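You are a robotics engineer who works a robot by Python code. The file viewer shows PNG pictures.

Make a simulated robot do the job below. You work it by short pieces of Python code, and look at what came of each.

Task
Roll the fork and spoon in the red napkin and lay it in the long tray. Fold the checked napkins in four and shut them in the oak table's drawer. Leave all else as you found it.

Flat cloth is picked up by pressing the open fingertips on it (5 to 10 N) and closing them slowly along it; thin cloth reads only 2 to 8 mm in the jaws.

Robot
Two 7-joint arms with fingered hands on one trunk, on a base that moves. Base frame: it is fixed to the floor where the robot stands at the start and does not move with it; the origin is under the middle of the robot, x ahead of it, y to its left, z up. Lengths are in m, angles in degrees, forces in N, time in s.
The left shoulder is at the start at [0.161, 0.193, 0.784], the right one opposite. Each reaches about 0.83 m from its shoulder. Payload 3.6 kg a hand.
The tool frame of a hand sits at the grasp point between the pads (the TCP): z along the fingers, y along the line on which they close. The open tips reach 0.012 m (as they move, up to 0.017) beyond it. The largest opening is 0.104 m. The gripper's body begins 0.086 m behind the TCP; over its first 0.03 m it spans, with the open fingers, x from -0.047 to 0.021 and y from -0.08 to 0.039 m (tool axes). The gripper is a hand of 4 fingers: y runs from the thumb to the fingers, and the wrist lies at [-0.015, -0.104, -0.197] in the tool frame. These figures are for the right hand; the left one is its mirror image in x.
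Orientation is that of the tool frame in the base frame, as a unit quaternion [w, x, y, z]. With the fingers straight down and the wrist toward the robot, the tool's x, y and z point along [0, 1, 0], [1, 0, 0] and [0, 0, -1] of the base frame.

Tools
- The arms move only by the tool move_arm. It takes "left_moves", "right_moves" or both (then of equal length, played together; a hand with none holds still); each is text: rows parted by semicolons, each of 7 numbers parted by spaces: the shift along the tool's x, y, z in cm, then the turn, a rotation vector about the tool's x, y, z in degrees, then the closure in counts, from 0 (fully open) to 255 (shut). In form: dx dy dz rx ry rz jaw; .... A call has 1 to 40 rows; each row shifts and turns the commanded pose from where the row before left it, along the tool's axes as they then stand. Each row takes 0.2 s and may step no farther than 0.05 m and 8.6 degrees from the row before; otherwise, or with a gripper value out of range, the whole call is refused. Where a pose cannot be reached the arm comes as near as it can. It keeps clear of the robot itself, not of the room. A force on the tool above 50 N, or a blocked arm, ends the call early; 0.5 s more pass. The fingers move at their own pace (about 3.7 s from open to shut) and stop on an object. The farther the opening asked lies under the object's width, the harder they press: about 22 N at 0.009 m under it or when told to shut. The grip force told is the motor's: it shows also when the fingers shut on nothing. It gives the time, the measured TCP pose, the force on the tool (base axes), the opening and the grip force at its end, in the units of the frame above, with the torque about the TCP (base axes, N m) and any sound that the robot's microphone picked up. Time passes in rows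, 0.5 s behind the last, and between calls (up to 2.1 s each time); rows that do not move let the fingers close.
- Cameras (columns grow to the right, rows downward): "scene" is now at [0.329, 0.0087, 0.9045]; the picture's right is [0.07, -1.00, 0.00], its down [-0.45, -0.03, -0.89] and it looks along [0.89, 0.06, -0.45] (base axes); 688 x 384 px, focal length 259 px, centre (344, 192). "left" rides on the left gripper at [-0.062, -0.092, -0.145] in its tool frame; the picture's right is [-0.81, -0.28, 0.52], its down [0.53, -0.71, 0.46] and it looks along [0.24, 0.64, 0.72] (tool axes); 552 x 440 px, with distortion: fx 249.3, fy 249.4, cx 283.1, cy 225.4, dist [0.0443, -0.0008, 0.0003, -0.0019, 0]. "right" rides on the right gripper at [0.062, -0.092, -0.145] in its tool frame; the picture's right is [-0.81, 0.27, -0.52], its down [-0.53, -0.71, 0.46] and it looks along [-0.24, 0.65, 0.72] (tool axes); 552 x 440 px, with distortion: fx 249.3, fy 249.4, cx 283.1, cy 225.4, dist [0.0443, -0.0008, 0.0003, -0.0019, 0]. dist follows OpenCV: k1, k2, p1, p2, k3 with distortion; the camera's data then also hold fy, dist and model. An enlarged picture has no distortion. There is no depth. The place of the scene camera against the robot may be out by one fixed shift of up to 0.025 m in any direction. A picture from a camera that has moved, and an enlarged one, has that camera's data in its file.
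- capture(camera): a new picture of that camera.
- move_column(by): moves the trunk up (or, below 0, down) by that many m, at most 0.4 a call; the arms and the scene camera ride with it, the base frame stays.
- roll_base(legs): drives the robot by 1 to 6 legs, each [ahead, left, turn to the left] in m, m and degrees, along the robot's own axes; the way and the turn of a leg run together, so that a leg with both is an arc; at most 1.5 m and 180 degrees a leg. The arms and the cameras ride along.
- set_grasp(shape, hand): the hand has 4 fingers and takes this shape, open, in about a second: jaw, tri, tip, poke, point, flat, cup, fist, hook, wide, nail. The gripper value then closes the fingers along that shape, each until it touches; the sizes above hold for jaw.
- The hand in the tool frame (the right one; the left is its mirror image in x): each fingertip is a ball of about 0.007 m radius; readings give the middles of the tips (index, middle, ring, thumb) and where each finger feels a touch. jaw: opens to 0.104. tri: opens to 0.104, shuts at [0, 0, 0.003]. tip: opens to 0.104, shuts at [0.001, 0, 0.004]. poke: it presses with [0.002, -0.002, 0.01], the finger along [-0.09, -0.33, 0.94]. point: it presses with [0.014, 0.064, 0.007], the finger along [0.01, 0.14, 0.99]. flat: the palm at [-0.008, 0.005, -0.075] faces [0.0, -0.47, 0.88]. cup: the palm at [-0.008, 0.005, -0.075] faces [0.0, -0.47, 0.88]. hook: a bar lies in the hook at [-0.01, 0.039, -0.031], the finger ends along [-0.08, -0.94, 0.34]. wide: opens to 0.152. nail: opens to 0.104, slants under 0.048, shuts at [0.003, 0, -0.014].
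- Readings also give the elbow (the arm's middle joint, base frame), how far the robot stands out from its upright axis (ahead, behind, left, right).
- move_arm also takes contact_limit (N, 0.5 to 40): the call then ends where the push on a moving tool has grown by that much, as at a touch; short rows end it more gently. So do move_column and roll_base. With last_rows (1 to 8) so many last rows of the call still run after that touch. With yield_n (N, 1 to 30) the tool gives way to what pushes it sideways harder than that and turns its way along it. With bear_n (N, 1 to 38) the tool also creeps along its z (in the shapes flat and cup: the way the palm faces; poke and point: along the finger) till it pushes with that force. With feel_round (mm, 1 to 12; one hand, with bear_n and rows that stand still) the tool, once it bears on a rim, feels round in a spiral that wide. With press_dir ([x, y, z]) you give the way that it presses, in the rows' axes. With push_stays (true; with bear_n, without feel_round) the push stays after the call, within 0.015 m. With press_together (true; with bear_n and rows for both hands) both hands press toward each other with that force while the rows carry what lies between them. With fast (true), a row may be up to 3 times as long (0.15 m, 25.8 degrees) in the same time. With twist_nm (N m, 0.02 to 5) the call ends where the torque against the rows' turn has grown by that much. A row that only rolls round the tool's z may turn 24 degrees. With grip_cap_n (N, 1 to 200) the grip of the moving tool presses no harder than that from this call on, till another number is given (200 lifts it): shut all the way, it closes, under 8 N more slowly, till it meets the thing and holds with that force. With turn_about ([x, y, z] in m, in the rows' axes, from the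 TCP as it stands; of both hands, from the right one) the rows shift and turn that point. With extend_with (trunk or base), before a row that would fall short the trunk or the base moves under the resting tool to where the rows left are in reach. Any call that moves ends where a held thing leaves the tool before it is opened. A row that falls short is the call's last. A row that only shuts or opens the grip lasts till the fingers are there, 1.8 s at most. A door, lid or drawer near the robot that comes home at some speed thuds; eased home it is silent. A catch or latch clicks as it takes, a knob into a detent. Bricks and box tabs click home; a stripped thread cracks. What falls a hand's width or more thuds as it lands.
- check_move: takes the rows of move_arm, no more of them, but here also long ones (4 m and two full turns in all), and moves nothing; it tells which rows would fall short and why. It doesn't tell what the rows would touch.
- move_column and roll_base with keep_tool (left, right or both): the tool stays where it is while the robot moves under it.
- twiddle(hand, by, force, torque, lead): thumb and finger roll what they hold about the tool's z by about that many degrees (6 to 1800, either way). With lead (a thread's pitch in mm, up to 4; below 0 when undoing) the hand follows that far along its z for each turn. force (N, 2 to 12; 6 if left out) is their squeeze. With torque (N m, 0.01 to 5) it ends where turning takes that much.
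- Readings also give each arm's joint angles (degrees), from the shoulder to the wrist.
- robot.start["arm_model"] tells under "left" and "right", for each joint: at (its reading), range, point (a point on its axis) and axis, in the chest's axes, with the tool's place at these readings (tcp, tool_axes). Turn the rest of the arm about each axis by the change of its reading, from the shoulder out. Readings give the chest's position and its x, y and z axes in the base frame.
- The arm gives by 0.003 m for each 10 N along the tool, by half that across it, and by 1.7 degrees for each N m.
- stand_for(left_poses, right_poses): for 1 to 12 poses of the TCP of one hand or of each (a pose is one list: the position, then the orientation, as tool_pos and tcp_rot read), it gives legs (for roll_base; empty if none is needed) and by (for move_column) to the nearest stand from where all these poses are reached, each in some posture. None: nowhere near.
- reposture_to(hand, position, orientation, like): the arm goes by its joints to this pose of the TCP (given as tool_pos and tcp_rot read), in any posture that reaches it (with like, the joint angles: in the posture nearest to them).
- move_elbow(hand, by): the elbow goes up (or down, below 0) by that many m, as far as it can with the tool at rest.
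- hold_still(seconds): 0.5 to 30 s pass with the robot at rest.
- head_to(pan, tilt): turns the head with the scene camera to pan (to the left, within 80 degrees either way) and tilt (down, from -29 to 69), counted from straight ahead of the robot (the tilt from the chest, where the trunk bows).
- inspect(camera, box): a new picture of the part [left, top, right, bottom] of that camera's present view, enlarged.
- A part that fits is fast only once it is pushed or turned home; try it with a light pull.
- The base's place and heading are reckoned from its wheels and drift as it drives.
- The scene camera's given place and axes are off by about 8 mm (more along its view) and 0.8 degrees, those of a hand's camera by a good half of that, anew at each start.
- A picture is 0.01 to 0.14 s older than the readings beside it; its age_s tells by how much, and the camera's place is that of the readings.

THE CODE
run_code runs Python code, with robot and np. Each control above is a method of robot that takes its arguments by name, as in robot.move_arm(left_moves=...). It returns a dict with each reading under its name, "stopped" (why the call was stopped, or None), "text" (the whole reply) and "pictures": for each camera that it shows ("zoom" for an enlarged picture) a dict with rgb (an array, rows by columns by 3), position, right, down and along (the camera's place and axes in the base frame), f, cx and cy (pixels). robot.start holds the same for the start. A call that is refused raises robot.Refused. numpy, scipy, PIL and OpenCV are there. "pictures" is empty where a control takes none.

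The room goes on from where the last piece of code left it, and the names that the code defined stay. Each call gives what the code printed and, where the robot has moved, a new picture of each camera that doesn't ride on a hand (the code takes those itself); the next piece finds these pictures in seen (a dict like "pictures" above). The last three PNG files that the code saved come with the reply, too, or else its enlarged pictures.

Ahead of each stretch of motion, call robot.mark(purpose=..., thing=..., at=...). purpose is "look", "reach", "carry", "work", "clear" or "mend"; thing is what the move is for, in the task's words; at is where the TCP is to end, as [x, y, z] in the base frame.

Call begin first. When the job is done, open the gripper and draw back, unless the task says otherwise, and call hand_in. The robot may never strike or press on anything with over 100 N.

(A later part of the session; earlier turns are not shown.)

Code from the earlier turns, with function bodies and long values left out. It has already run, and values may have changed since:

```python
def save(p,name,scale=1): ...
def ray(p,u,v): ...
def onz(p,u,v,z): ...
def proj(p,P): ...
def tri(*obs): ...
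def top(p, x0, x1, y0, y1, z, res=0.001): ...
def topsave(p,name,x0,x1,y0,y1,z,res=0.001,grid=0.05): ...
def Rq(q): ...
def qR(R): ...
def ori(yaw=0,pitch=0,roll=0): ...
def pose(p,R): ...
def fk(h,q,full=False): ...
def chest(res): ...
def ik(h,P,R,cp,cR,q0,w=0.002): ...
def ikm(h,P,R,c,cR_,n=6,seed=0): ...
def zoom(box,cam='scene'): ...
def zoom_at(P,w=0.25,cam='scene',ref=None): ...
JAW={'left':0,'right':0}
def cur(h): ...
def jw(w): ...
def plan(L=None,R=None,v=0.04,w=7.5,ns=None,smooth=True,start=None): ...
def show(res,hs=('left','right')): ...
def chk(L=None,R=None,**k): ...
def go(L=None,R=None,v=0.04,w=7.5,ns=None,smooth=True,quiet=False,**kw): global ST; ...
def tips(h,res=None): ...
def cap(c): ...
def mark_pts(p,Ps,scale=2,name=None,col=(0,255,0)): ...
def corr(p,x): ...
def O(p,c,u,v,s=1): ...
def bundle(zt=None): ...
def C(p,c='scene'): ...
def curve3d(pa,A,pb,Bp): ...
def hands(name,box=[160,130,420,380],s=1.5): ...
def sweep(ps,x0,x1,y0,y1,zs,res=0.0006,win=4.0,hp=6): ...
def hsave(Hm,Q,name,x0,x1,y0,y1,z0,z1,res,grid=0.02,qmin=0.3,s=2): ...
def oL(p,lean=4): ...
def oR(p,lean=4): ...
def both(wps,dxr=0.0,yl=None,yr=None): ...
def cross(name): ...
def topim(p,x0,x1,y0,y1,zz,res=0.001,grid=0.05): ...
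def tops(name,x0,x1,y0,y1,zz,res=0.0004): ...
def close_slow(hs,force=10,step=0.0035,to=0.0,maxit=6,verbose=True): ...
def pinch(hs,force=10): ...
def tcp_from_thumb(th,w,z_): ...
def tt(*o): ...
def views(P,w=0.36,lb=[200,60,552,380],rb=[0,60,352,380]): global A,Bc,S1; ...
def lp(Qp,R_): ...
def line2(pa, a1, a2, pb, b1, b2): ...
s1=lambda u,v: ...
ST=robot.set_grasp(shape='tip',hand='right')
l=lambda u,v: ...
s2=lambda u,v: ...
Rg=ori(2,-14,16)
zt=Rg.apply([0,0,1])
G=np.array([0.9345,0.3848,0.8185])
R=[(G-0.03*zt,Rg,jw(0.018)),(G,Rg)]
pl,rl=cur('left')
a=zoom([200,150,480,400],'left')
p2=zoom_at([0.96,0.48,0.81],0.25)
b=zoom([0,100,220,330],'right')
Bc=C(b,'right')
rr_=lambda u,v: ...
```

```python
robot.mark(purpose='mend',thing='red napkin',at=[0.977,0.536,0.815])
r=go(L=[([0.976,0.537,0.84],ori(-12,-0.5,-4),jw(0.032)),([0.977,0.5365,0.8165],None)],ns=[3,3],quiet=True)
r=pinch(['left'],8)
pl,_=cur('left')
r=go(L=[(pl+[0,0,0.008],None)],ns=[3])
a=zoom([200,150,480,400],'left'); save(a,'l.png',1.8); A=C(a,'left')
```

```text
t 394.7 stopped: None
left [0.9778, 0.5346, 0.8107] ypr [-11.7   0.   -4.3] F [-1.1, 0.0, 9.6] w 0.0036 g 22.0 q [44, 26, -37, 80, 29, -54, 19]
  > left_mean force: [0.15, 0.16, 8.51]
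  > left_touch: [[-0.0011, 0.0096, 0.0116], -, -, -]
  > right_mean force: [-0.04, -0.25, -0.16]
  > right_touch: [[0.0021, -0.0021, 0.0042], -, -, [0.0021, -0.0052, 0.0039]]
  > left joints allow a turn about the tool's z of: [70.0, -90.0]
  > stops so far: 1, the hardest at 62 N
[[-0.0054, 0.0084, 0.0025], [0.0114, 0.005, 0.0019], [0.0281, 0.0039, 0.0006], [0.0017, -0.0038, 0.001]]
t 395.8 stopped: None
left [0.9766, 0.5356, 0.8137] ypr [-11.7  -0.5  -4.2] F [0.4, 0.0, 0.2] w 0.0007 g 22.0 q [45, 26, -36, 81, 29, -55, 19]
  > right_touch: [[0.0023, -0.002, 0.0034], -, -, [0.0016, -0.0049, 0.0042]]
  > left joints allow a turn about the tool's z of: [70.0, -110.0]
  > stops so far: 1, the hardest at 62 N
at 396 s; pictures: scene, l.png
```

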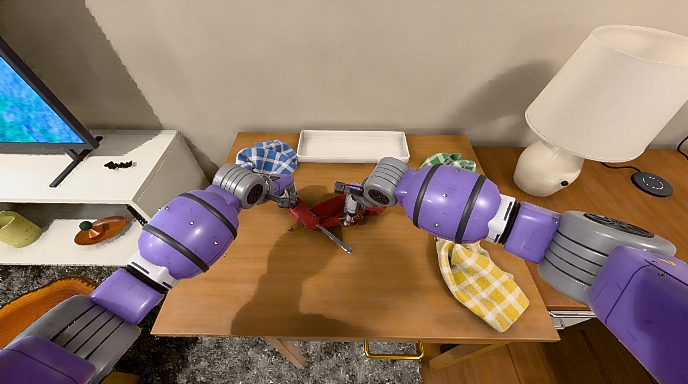

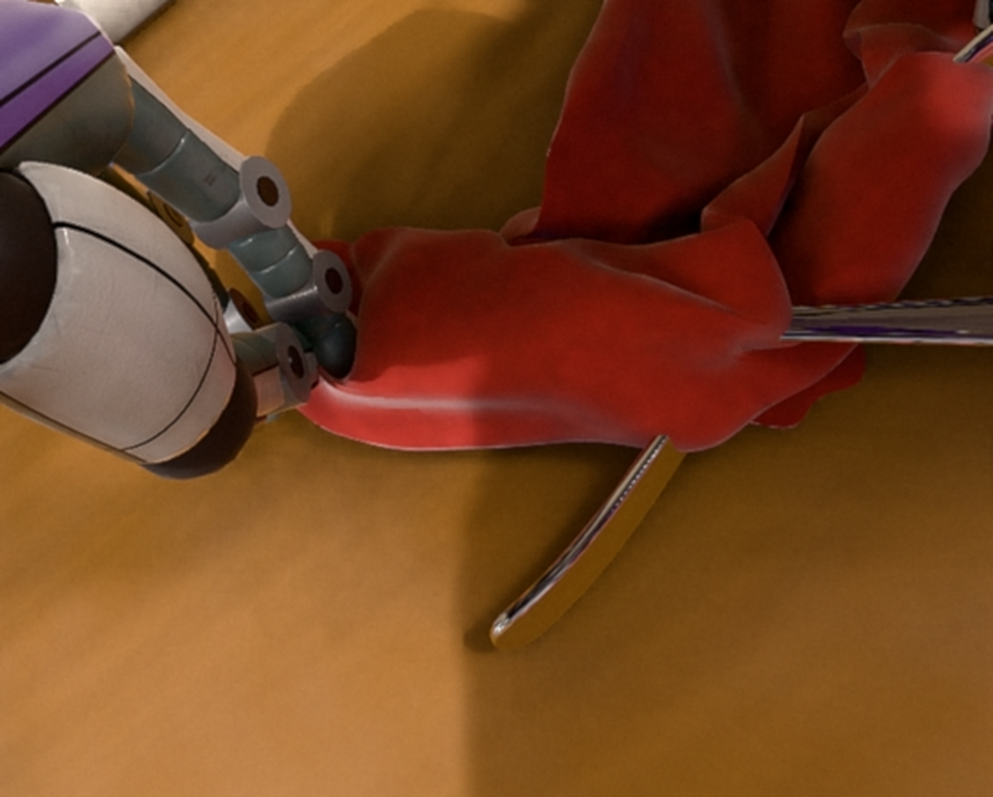

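```python
robot.mark(purpose='mend',thing='fork',at=[0.92,0.33,0.835])
L=[([0.965,0.545,0.818],None),([0.955,0.555,0.82],None)]
R=[([0.93,0.372,0.83],ori(-5,-14,16)),([0.925,0.335,0.835],ori(-12,-14,16))]
r=go(L=L,R=R,ns=[6,10],contact_limit=6)
p2=zoom_at([0.94,0.43,0.81],0.35); save(p2,'z2.png',2); S2=C(p2)
b=zoom([0,150,380,400],'right'); save(b,'r.png',1.8); Bc=C(b,'right')
a=zoom([240,60,552,360],'left'); save(a,'l.png',1.8); A=C(a,'left')
```

```text
t 397.9 stopped: stopped in row 8 (left hand): the held thing left the tool; the commanded pose is now the measured one
left [0.9631, 0.547, 0.8191] ypr [-11.7  -0.5  -4.2] F [0.4, 0.1, 0.5] w 0.0 g 21.9 q [42, 29, -36, 86, 30, -56, 20]
right [0.9291, 0.3683, 0.8309] ypr [ -6.1 -14.1  15.9] F [-0.5, -0.3, -1.0] w 0.0 g 15.2 q [67, 26, -76, 86, 39, -61, 76]
  > right_touch: [[0.0024, -0.0016, 0.0036], -, -, [0.0, -0.0047, 0.0038]]
  > left joints allow a turn about the tool's z of: [80.0, -120.0]
  > right joints allow a turn about the tool's z of: [90.0, -40.0]
  > stops so far: 1, the hardest at 62 N
  > stopped in row 8 (left hand): the held thing left the tool; the commanded pose is now the measured one
at 398 s; pictures: scene, z2.png, r.png, l.png
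```

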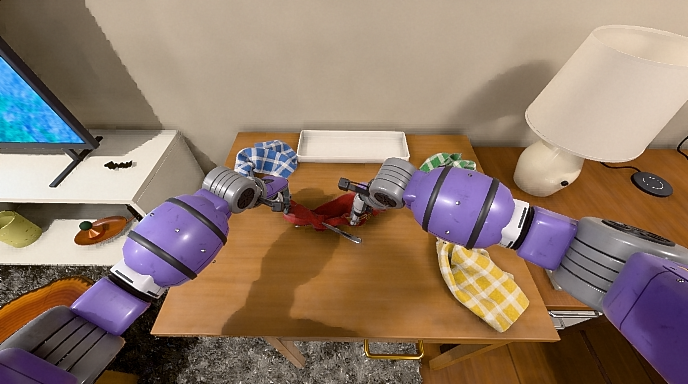

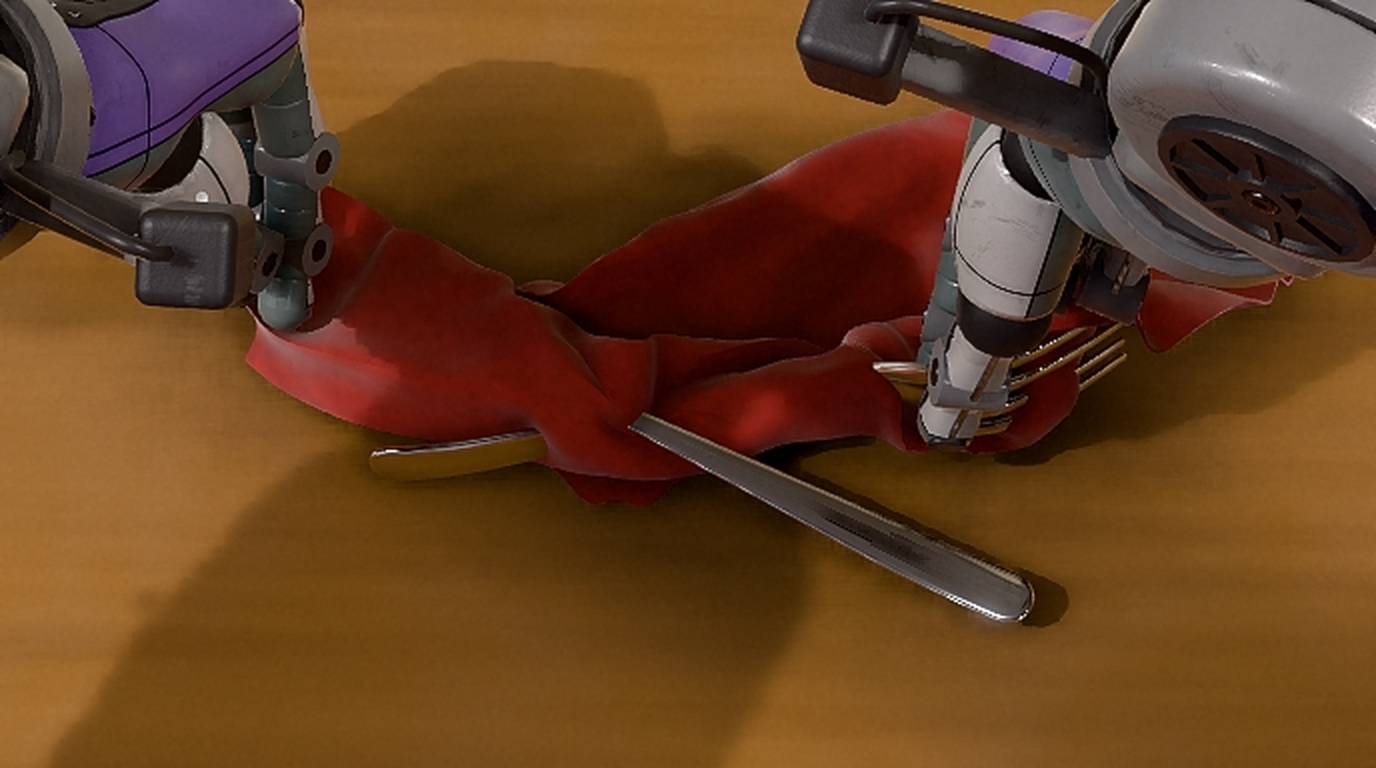

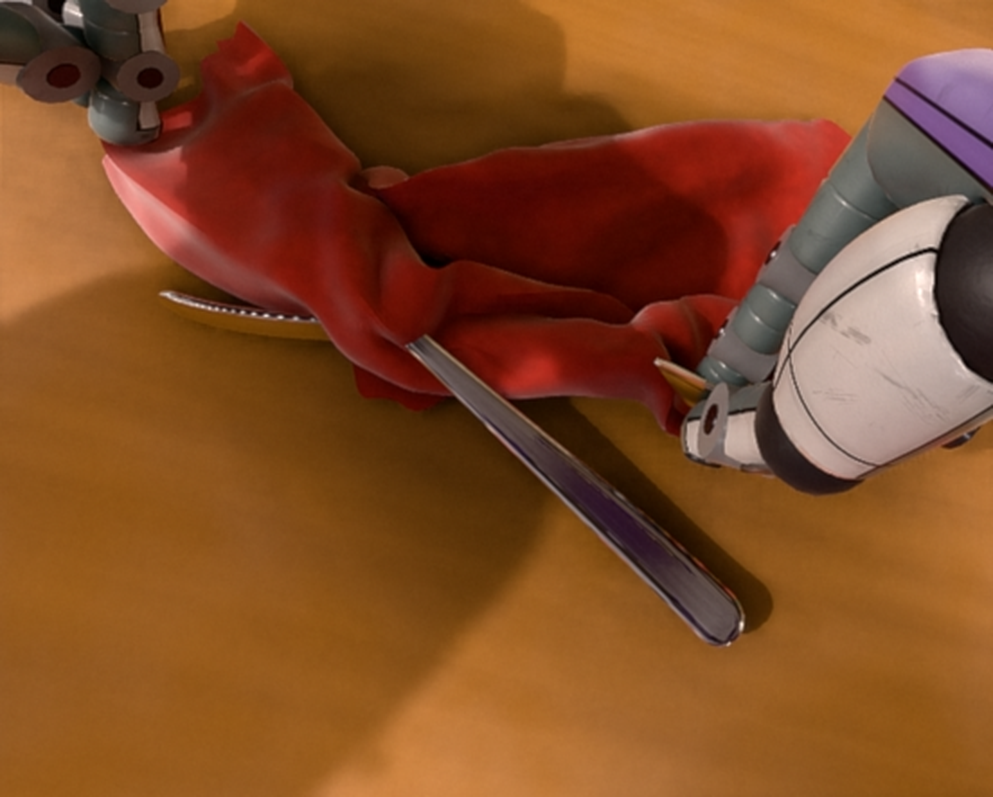

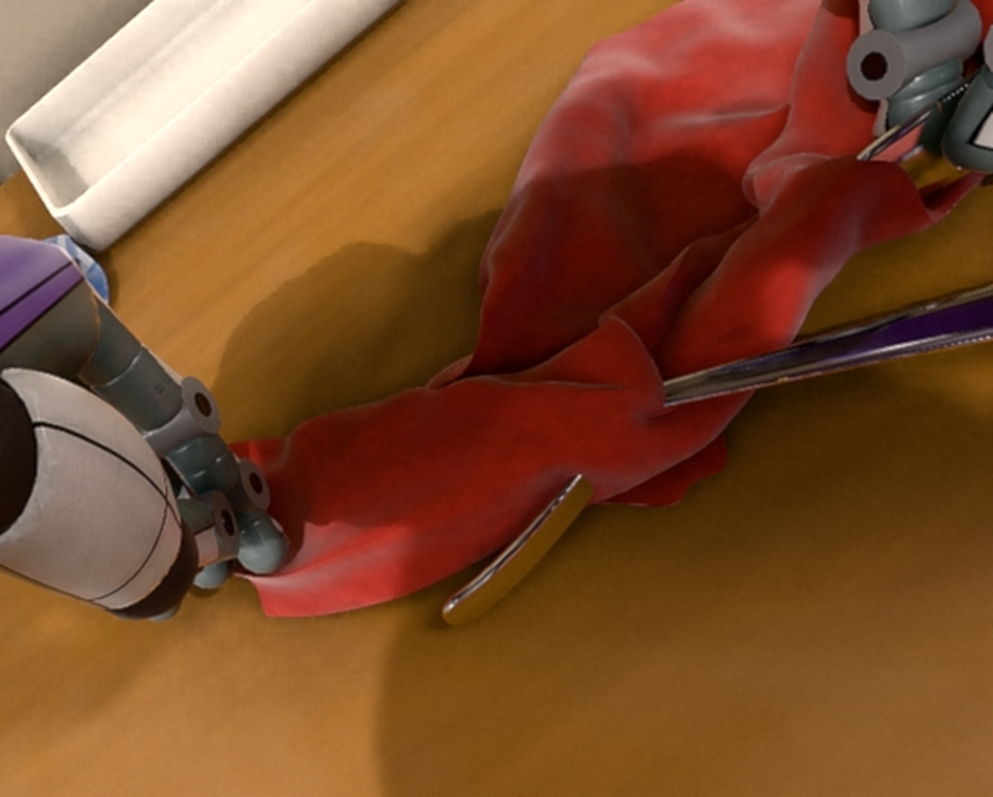

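```python
JAW['left']=255
pl,_=cur('left')
r=go(L=[(pl+[0.003,0.003,0.02],None,jw(0.012)),([0.995,0.535,0.868],ori(-15,0,-8),jw(0.044))],ns=[3,6])
a=zoom([200,150,480,400],'left'); save(a,'l.png',1.8); A=C(a,'left')
p2=zoom_at([0.97,0.48,0.81],0.25); save(p2,'z2.png',2); S2=C(p2)
b=zoom([0,100,220,330],'right'); save(b,'r.png',1.6); Bc=C(b,'right')
```

```text
t 400.6 stopped: None
left [0.9949, 0.5351, 0.868] ypr [-15.    0.3  -8.1] F [0.0, 0.5, -0.1] w 0.0421 g 0.1 q [50, 28, -34, 82, 40, -59, 13]
  > right_touch: [[0.0022, -0.0023, 0.0036], -, -, [-0.0002, -0.0052, 0.0039]]
  > left joints allow a turn about the tool's z of: [70.0, -120.0]
  > stops so far: 1, the hardest at 62 N
at 401 s; pictures: scene, l.png, z2.png, r.png
```

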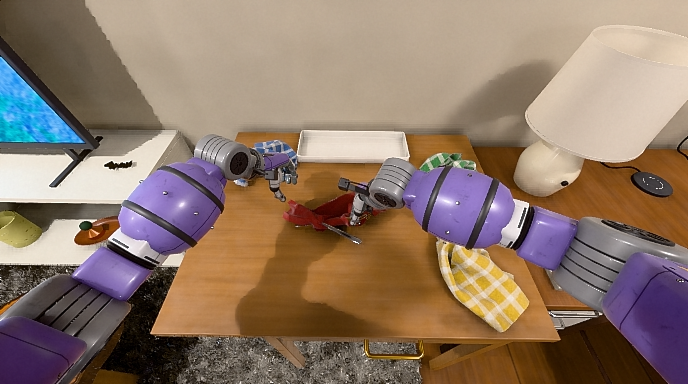

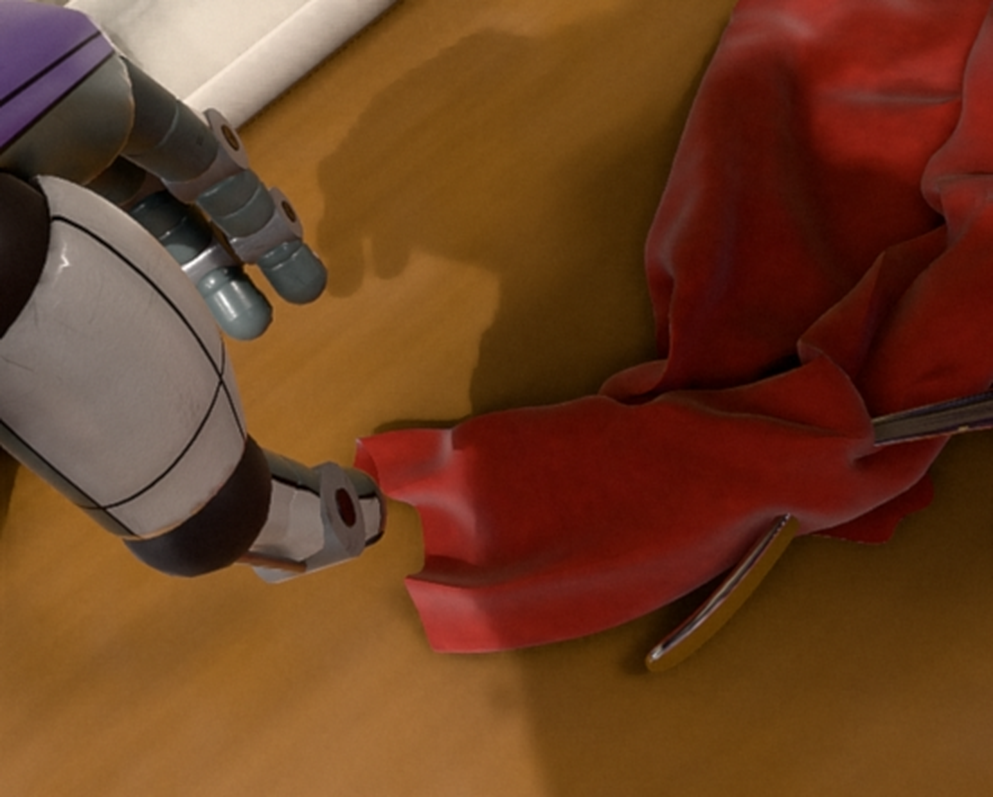

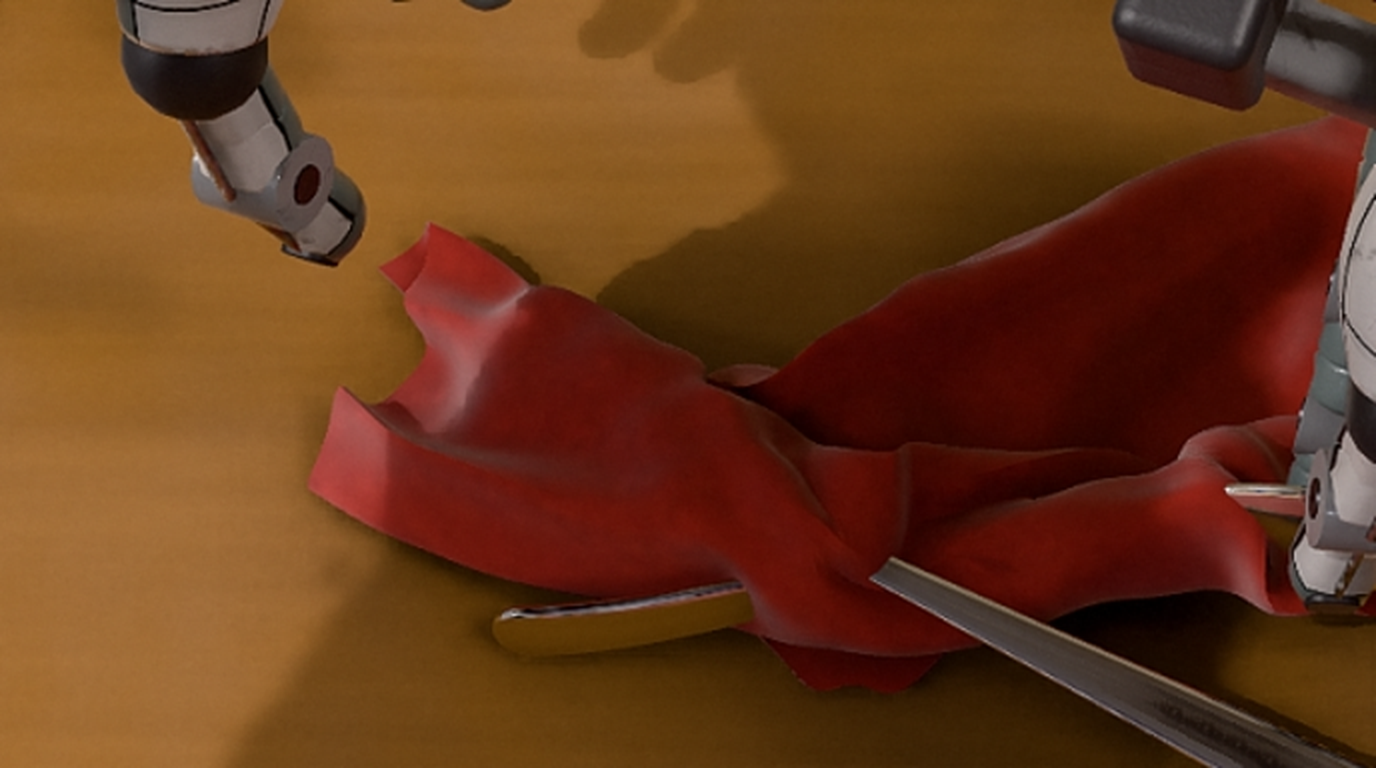

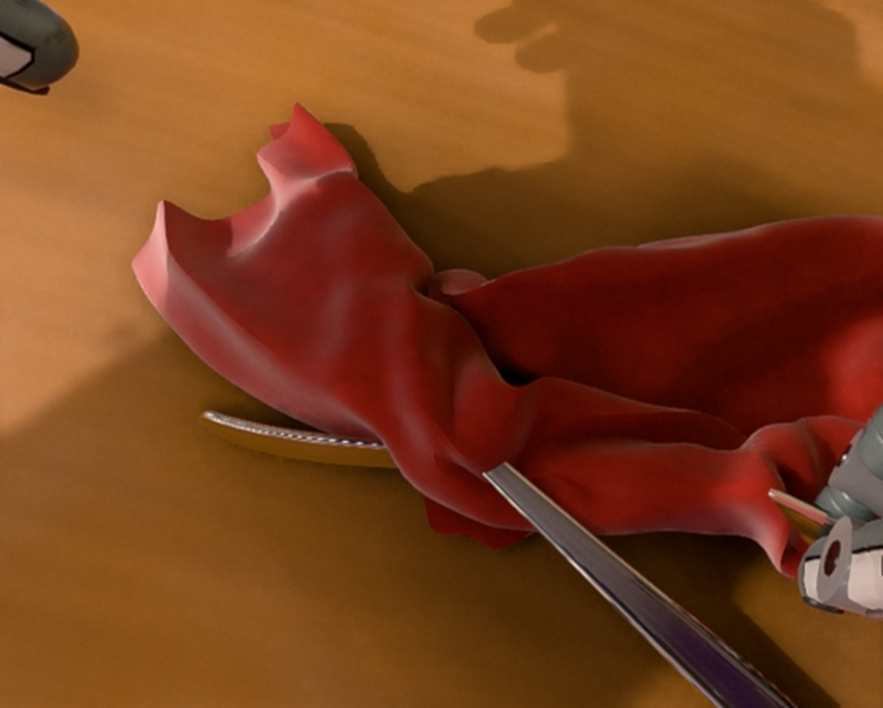

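```python
print('apex',tt(l(360,439),s2(430,223),rr_(298,103)))
print('corner',tt(s2(380,269),rr_(270,127)))
print('edge dent',tt(l(452,432),s2(533,287),rr_(356,177)))
print('ridge2 end',tt(l(406,578),s2(342,387),rr_(162,201)))
print('fold end',tt(l(435,650),s2(310,488),rr_(133,265)))
print('mid',tt(l(418,508),s2(427,345),rr_(270,190)))
print('hole',tt(l(874,432),s2(882,570),rr_(495,468)))
print('fork end',tt(l(650,662),s2(497,622),rr_(204,416)))
```

```text
apex ([1.0069, 0.5382, 0.8097], [0.0006, 0.0006, 0.0005])
corner ([1.0052, 0.5502, 0.7975], [0.0001, 0.0001])
edge dent ([0.992, 0.5167, 0.8075], [0.001, 0.0017, 0.0009])
ridge2 end ([0.9669, 0.549, 0.8121], [0.0003, 0.0004, 0.0002])
fold end ([0.9529, 0.5548, 0.8002], [0.0003, 0.0003, 0.0002])
mid ([0.9836, 0.537, 0.8018], [0.0006, 0.0007, 0.0004])
hole ([0.9236, 0.4473, 0.8188], [0.0002, 0.0005, 0.0004])
fork end ([0.9203, 0.5157, 0.8066], [0.0003, 0.0005, 0.0003])
at 401 s; pictures: none, as the robot has not moved
```

```python
robot.mark(purpose='mend',thing='red napkin',at=[0.984,0.532,0.815])
r=go(L=[([0.984,0.532,0.8165],ori(-12,-0.5,-3),jw(0.046))],ns=[5],quiet=True)
r=pinch(['left'],9)
pl,_=cur('left')
r=go(L=[(pl+[0,0,0.009],None)],ns=[3])
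a=zoom([200,150,480,400],'left'); save(a,'l.png',1.6); A=C(a,'left')
```

```text
t 408.8 stopped: None
left [0.9855, 0.5307, 0.8104] ypr [-12.   -0.2  -3. ] F [-0.2, 1.0, 10.5] w 0.0069 g 22.0 q [46, 24, -37, 78, 28, -54, 18]
  > left_mean force: [0.78, 0.74, 9.76]
  > left_touch: [[-0.0024, 0.0111, 0.0123], -, -, -]
  > right_mean force: [-0.31, -0.26, -0.96]
  > right_touch: [[0.0009, -0.0029, 0.0041], -, -, [0.0004, -0.0047, 0.0038]]
  > left joints allow a turn about the tool's z of: [70.0, -100.0]
  > stops so far: 1, the hardest at 62 N
[[-0.006, 0.0099, 0.0028], [0.0108, 0.0081, 0.0019], [0.0289, 0.0077, 0.0], [-0.0005, -0.0014, -0.0003]]
t 409.9 stopped: None
left [0.9837, 0.5315, 0.8142] ypr [-12.   -0.6  -3.1] F [0.1, 0.4, 0.4] w 0.0046 g 22.0 q [46, 24, -37, 79, 28, -56, 18]
  > right_touch: [[0.0015, -0.0016, 0.0038], -, -, [0.0012, -0.0046, 0.0038]]
  > left joints allow a turn about the tool's z of: [70.0, -100.0]
  > stops so far: 1, the hardest at 62 N
at 410 s; pictures: scene, l.png
```

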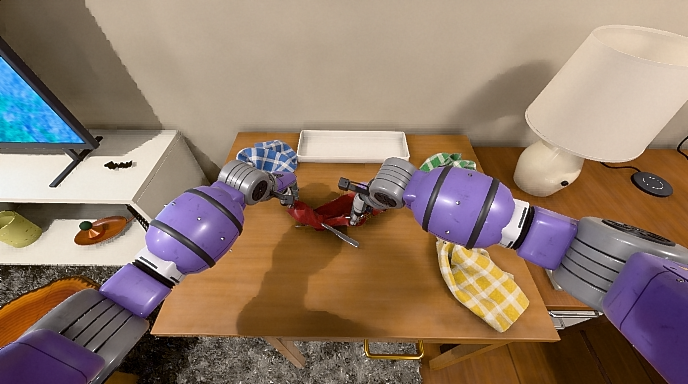

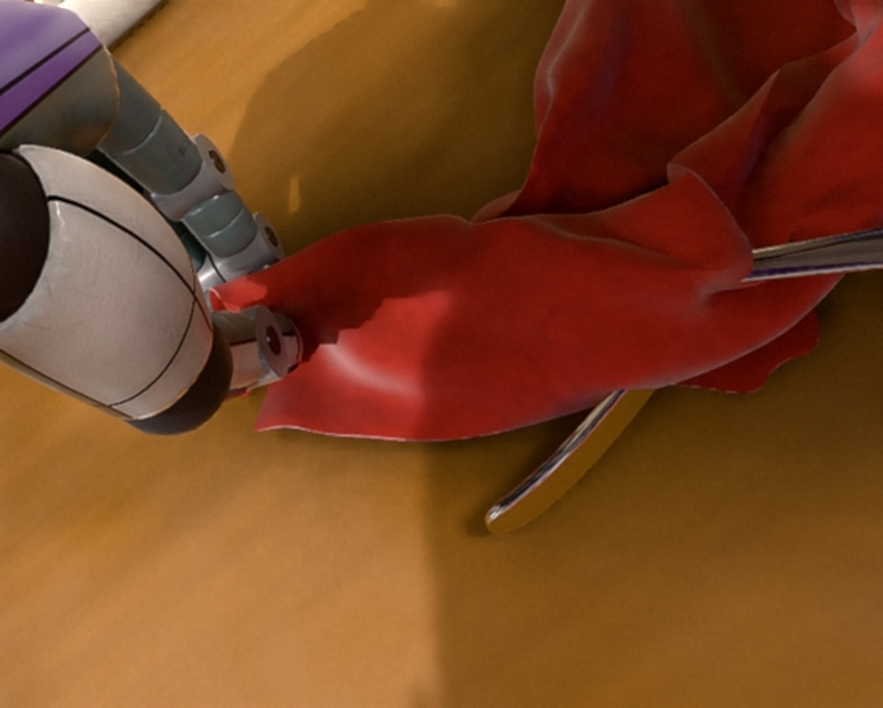

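```python
robot.mark(purpose='mend',thing='fork',at=[0.92,0.325,0.835])
L=[([0.968,0.543,0.82],None),([0.96,0.555,0.82],None)]
R=[([0.926,0.355,0.833],ori(-11,-14,16)),([0.92,0.325,0.835],ori(-15,-14,16))]
r=go(L=L,R=R,ns=[6,10],contact_limit=7)
p2=zoom_at([0.94,0.43,0.81],0.35); save(p2,'z2.png',2); S2=C(p2)
b=zoom([0,150,380,400],'right'); save(b,'r.png',1.8); Bc=C(b,'right')
a=zoom([240,60,552,360],'left'); save(a,'l.png',1.8); A=C(a,'left')
```

```text
t 413.8 stopped: None
left [0.9598, 0.5534, 0.8198] ypr [-12.   -0.6  -3.2] F [-0.5, -3.5, 0.7] w 0.0015 g 21.6 q [42, 30, -35, 86, 29, -57, 19]
right [0.9201, 0.3264, 0.8347] ypr [-14.9 -13.8  16. ] F [0.6, 3.5, -0.9] w 0.0 g 14.7 q [64, 33, -73, 93, 34, -64, 84]
  > right_touch: [[0.0013, -0.0026, 0.0035], -, -, [0.0005, -0.0049, 0.0041]]
  > left joints allow a turn about the tool's z of: [80.0, -120.0]
  > right joints allow a turn about the tool's z of: [100.0, -40.0]
  > stops so far: 1, the hardest at 62 N
at 415 s; pictures: scene, z2.png, r.png, l.png
```

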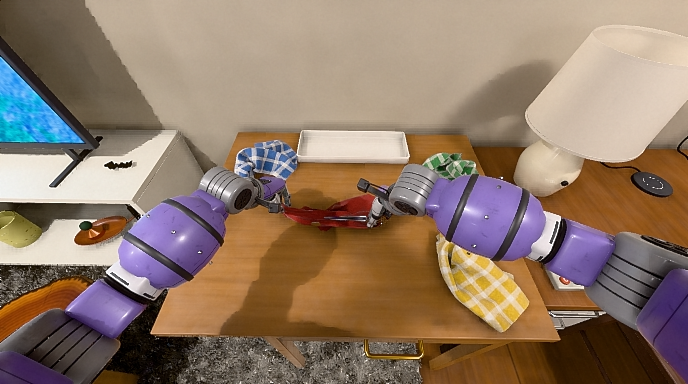

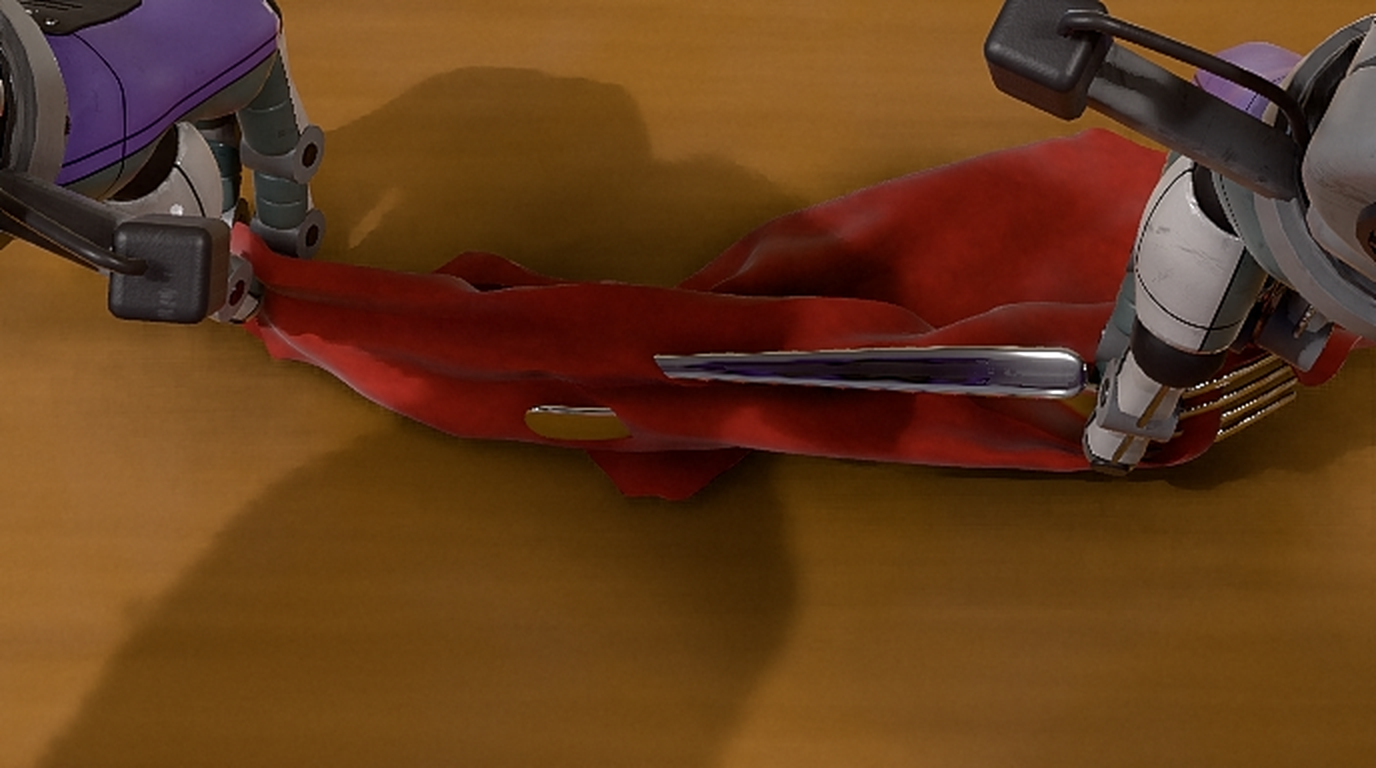

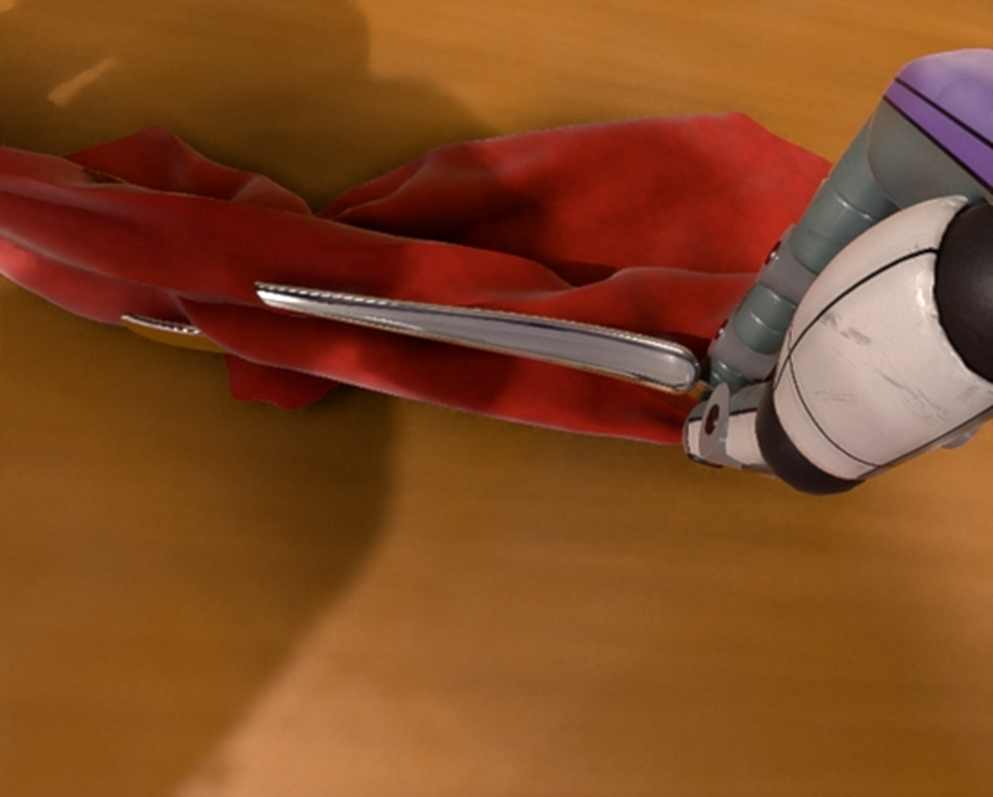

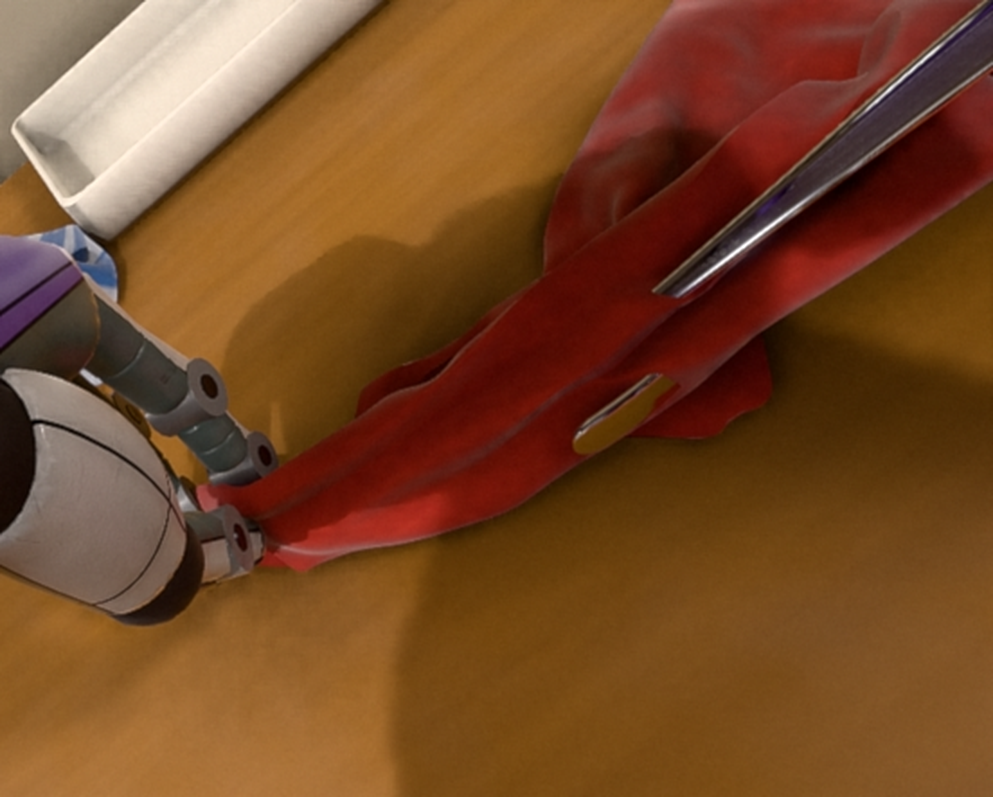

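```python
pr,_=cur('right')
r=go(R=[(pr+np.array([-0.006,-0.034,0]),None)],ns=[14],contact_limit=5.5)
show(ST,['left'])
p2=zoom_at([0.93,0.42,0.81],0.35); save(p2,'z2.png',2); S2=C(p2)
b=zoom([0,150,380,400],'right'); save(b,'r.png',1.8); Bc=C(b,'right')
```

```text
t 417.9 stopped: None
right [0.9144, 0.2916, 0.8341] ypr [-15.  -13.8  15.9] F [-0.1, -0.1, -0.5] w 0.0 g 15.4 q [62, 38, -72, 96, 36, -62, 82]
  > right_touch: [[0.001, -0.0022, 0.0045], -, -, [0.0, -0.0045, 0.0042]]
  > right joints allow a turn about the tool's z of: [110.0, -40.0]
  > stops so far: 1, the hardest at 62 N
t 417.9 stopped: None
left [0.96, 0.5552, 0.8198] ypr [-12.   -0.7  -3. ] F [0.0, 0.0, 0.7] w 0.0001 g 22.2 q [42, 30, -35, 86, 29, -57, 19]
  > right_touch: [[0.001, -0.0022, 0.0045], -, -, [0.0, -0.0045, 0.0042]]
  > right joints allow a turn about the tool's z of: [110.0, -40.0]
  > stops so far: 1, the hardest at 62 N
at 418 s; pictures: scene, z2.png, r.png
```

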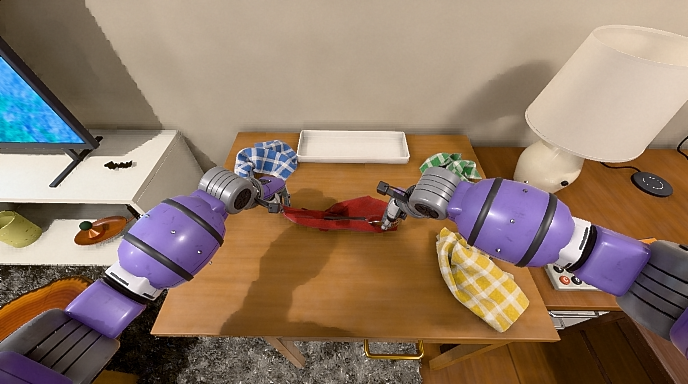

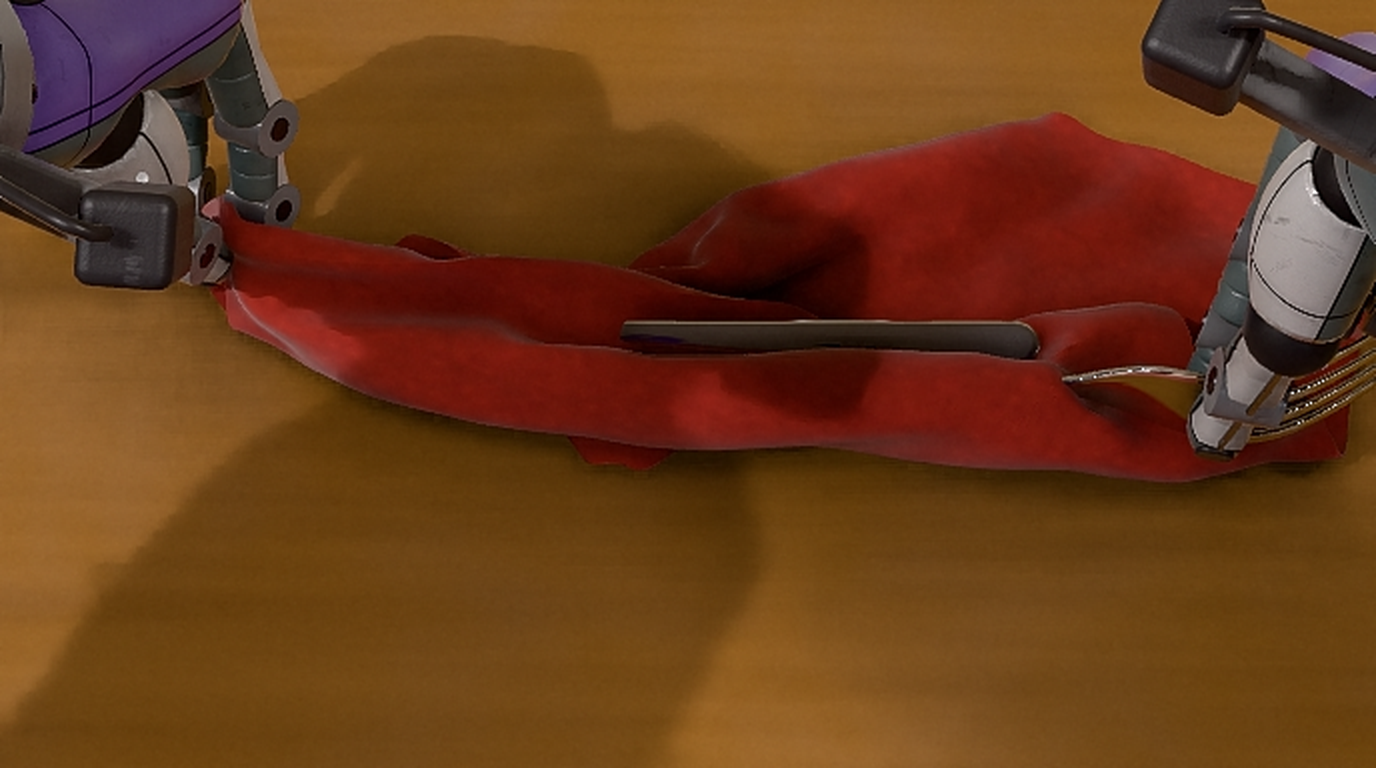

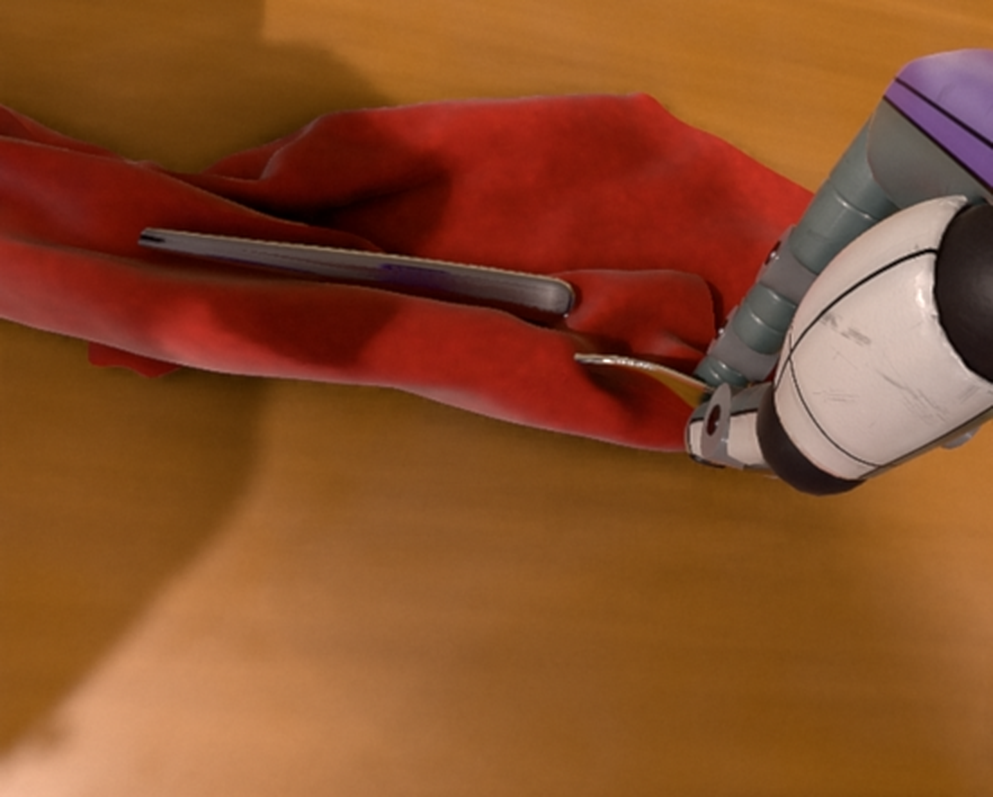

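```python
robot.mark(purpose='mend',thing='fork',at=[0.90,0.225,0.838])
L=[([0.968,0.625,0.82],ori(-10,0,-3))]
R=[([0.90,0.228,0.838],ori(-12,-10,16))]
r=go(L=L,R=R,ns=[12],contact_limit=6)
p2=zoom_at([0.93,0.41,0.81],0.5); save(p2,'z2.png',2); S2=C(p2)
b=zoom([0,150,380,400],'right'); save(b,'r.png',1.8); Bc=C(b,'right')
```

```text
t 421.4 stopped: None
left [0.9679, 0.6231, 0.8204] ypr [-10.1  -0.2  -2.8] F [-0.5, -3.0, 0.6] w 0.0 g 21.9 q [41, 35, -32, 83, 37, -53, 13]
right [0.8997, 0.2301, 0.8382] ypr [-12.2 -10.6  16.3] F [0.3, 2.4, -0.5] w 0.0 g 15.5 q [60, 50, -72, 102, 36, -55, 79]
  > right_touch: [[0.0006, -0.0026, 0.0038], -, -, [-0.0017, -0.0046, 0.0022]]
  > left joints allow a turn about the tool's z of: [70.0, -130.0]
  > right joints allow a turn about the tool's z of: [140.0, -30.0]
  > stops so far: 1, the hardest at 62 N
at 422 s; pictures: scene, z2.png, r.png
```

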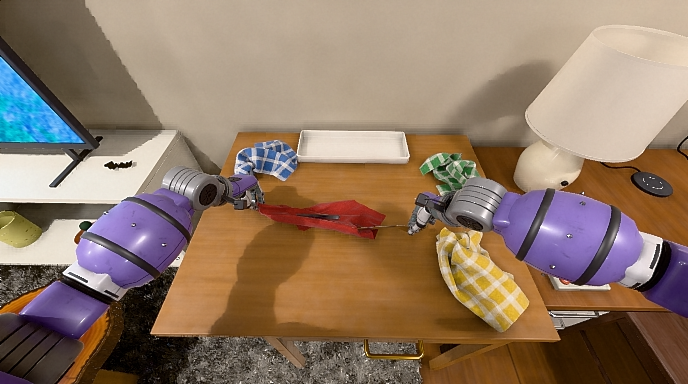

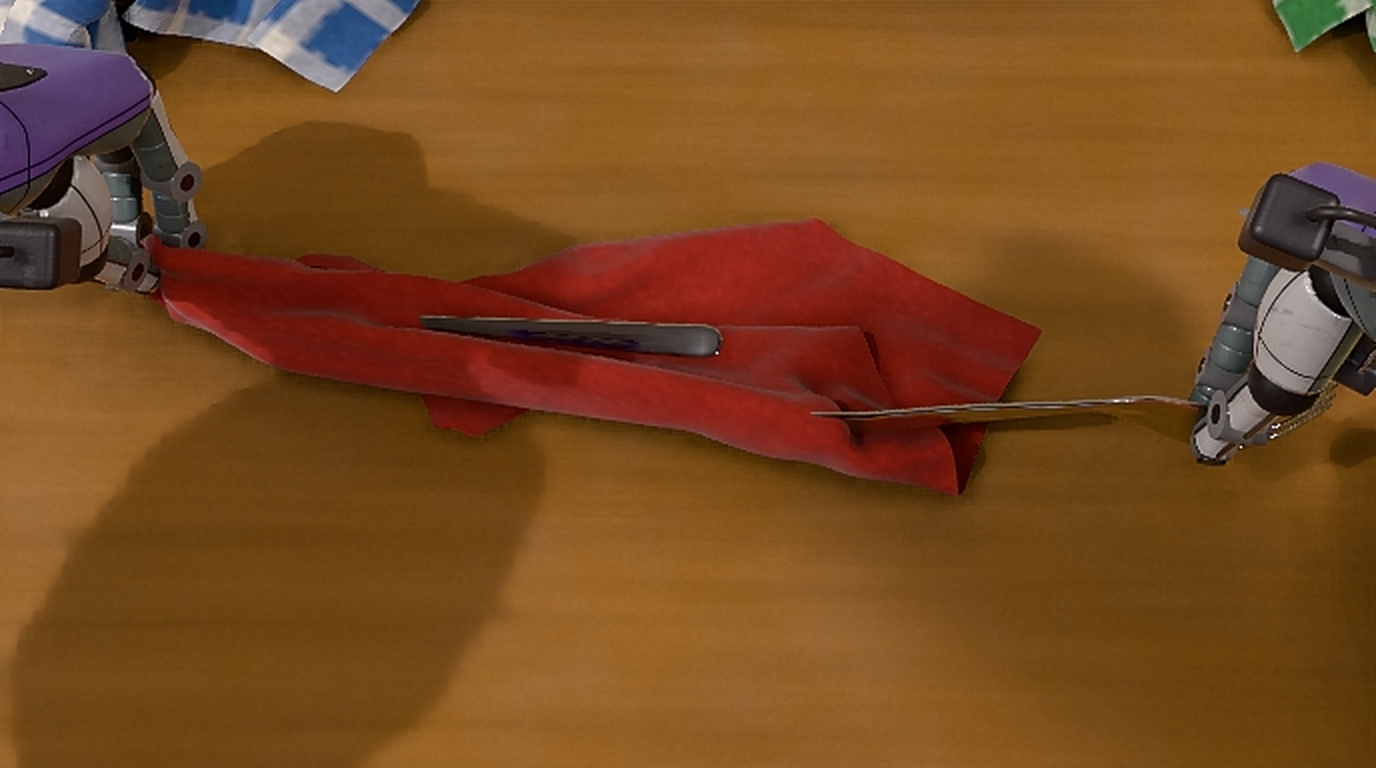

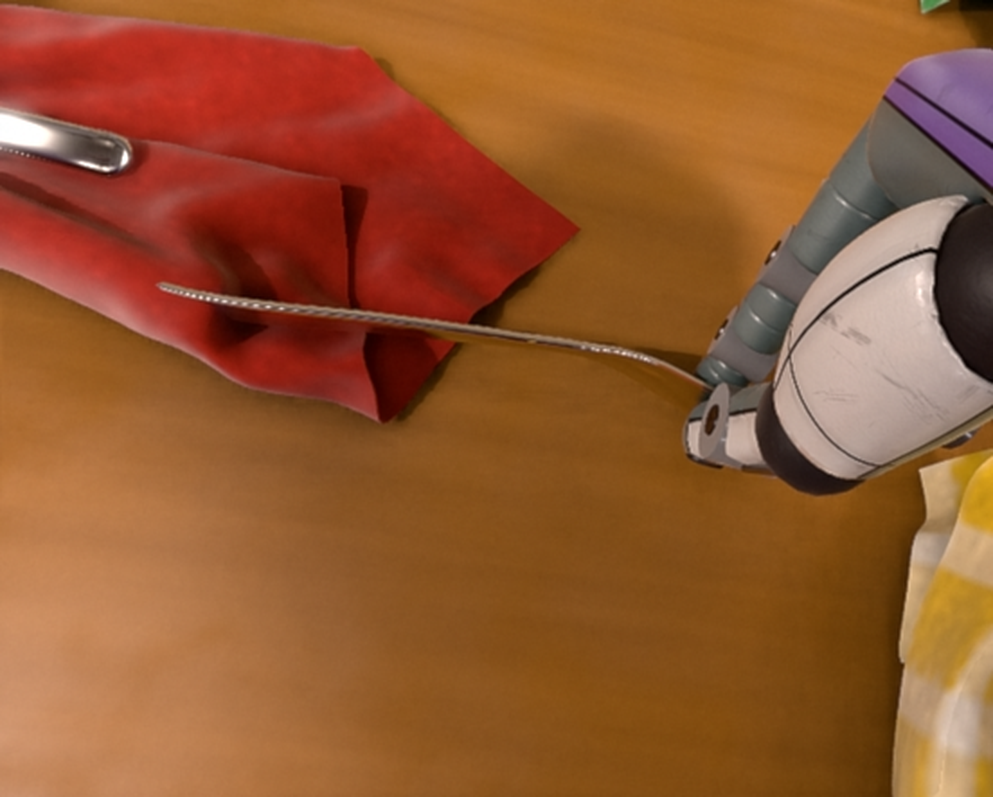

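```python
L=[([0.969,0.635,0.82],None)]
R=[([0.897,0.212,0.84],None)]
r=go(L=L,R=R,ns=[6],contact_limit=6)
p2=zoom_at([0.93,0.41,0.81],0.5); save(p2,'z2.png',2); S2=C(p2)
b=zoom([0,150,380,400],'right'); save(b,'r.png',1.8); Bc=C(b,'right')
```

```text
t 425.9 stopped: None
left [0.9689, 0.6362, 0.8197] ypr [-10.1  -0.3  -2.7] F [0.0, 0.0, 0.6] w 0.0 g 22.4 q [41, 36, -31, 82, 39, -52, 11]
right [0.8969, 0.2105, 0.8405] ypr [-11.7 -10.2  16.2] F [-0.1, -0.2, -0.6] w 0.0 g 15.5 q [59, 53, -71, 102, 37, -53, 77]
  > right_touch: [[0.0003, -0.0018, 0.0035], -, -, [-0.0014, -0.0044, 0.003]]
  > left joints allow a turn about the tool's z of: [70.0, -120.0]
  > right joints allow a turn about the tool's z of: [150.0, -30.0]
  > stops so far: 1, the hardest at 62 N
at 426 s; pictures: scene, z2.png, r.png
```

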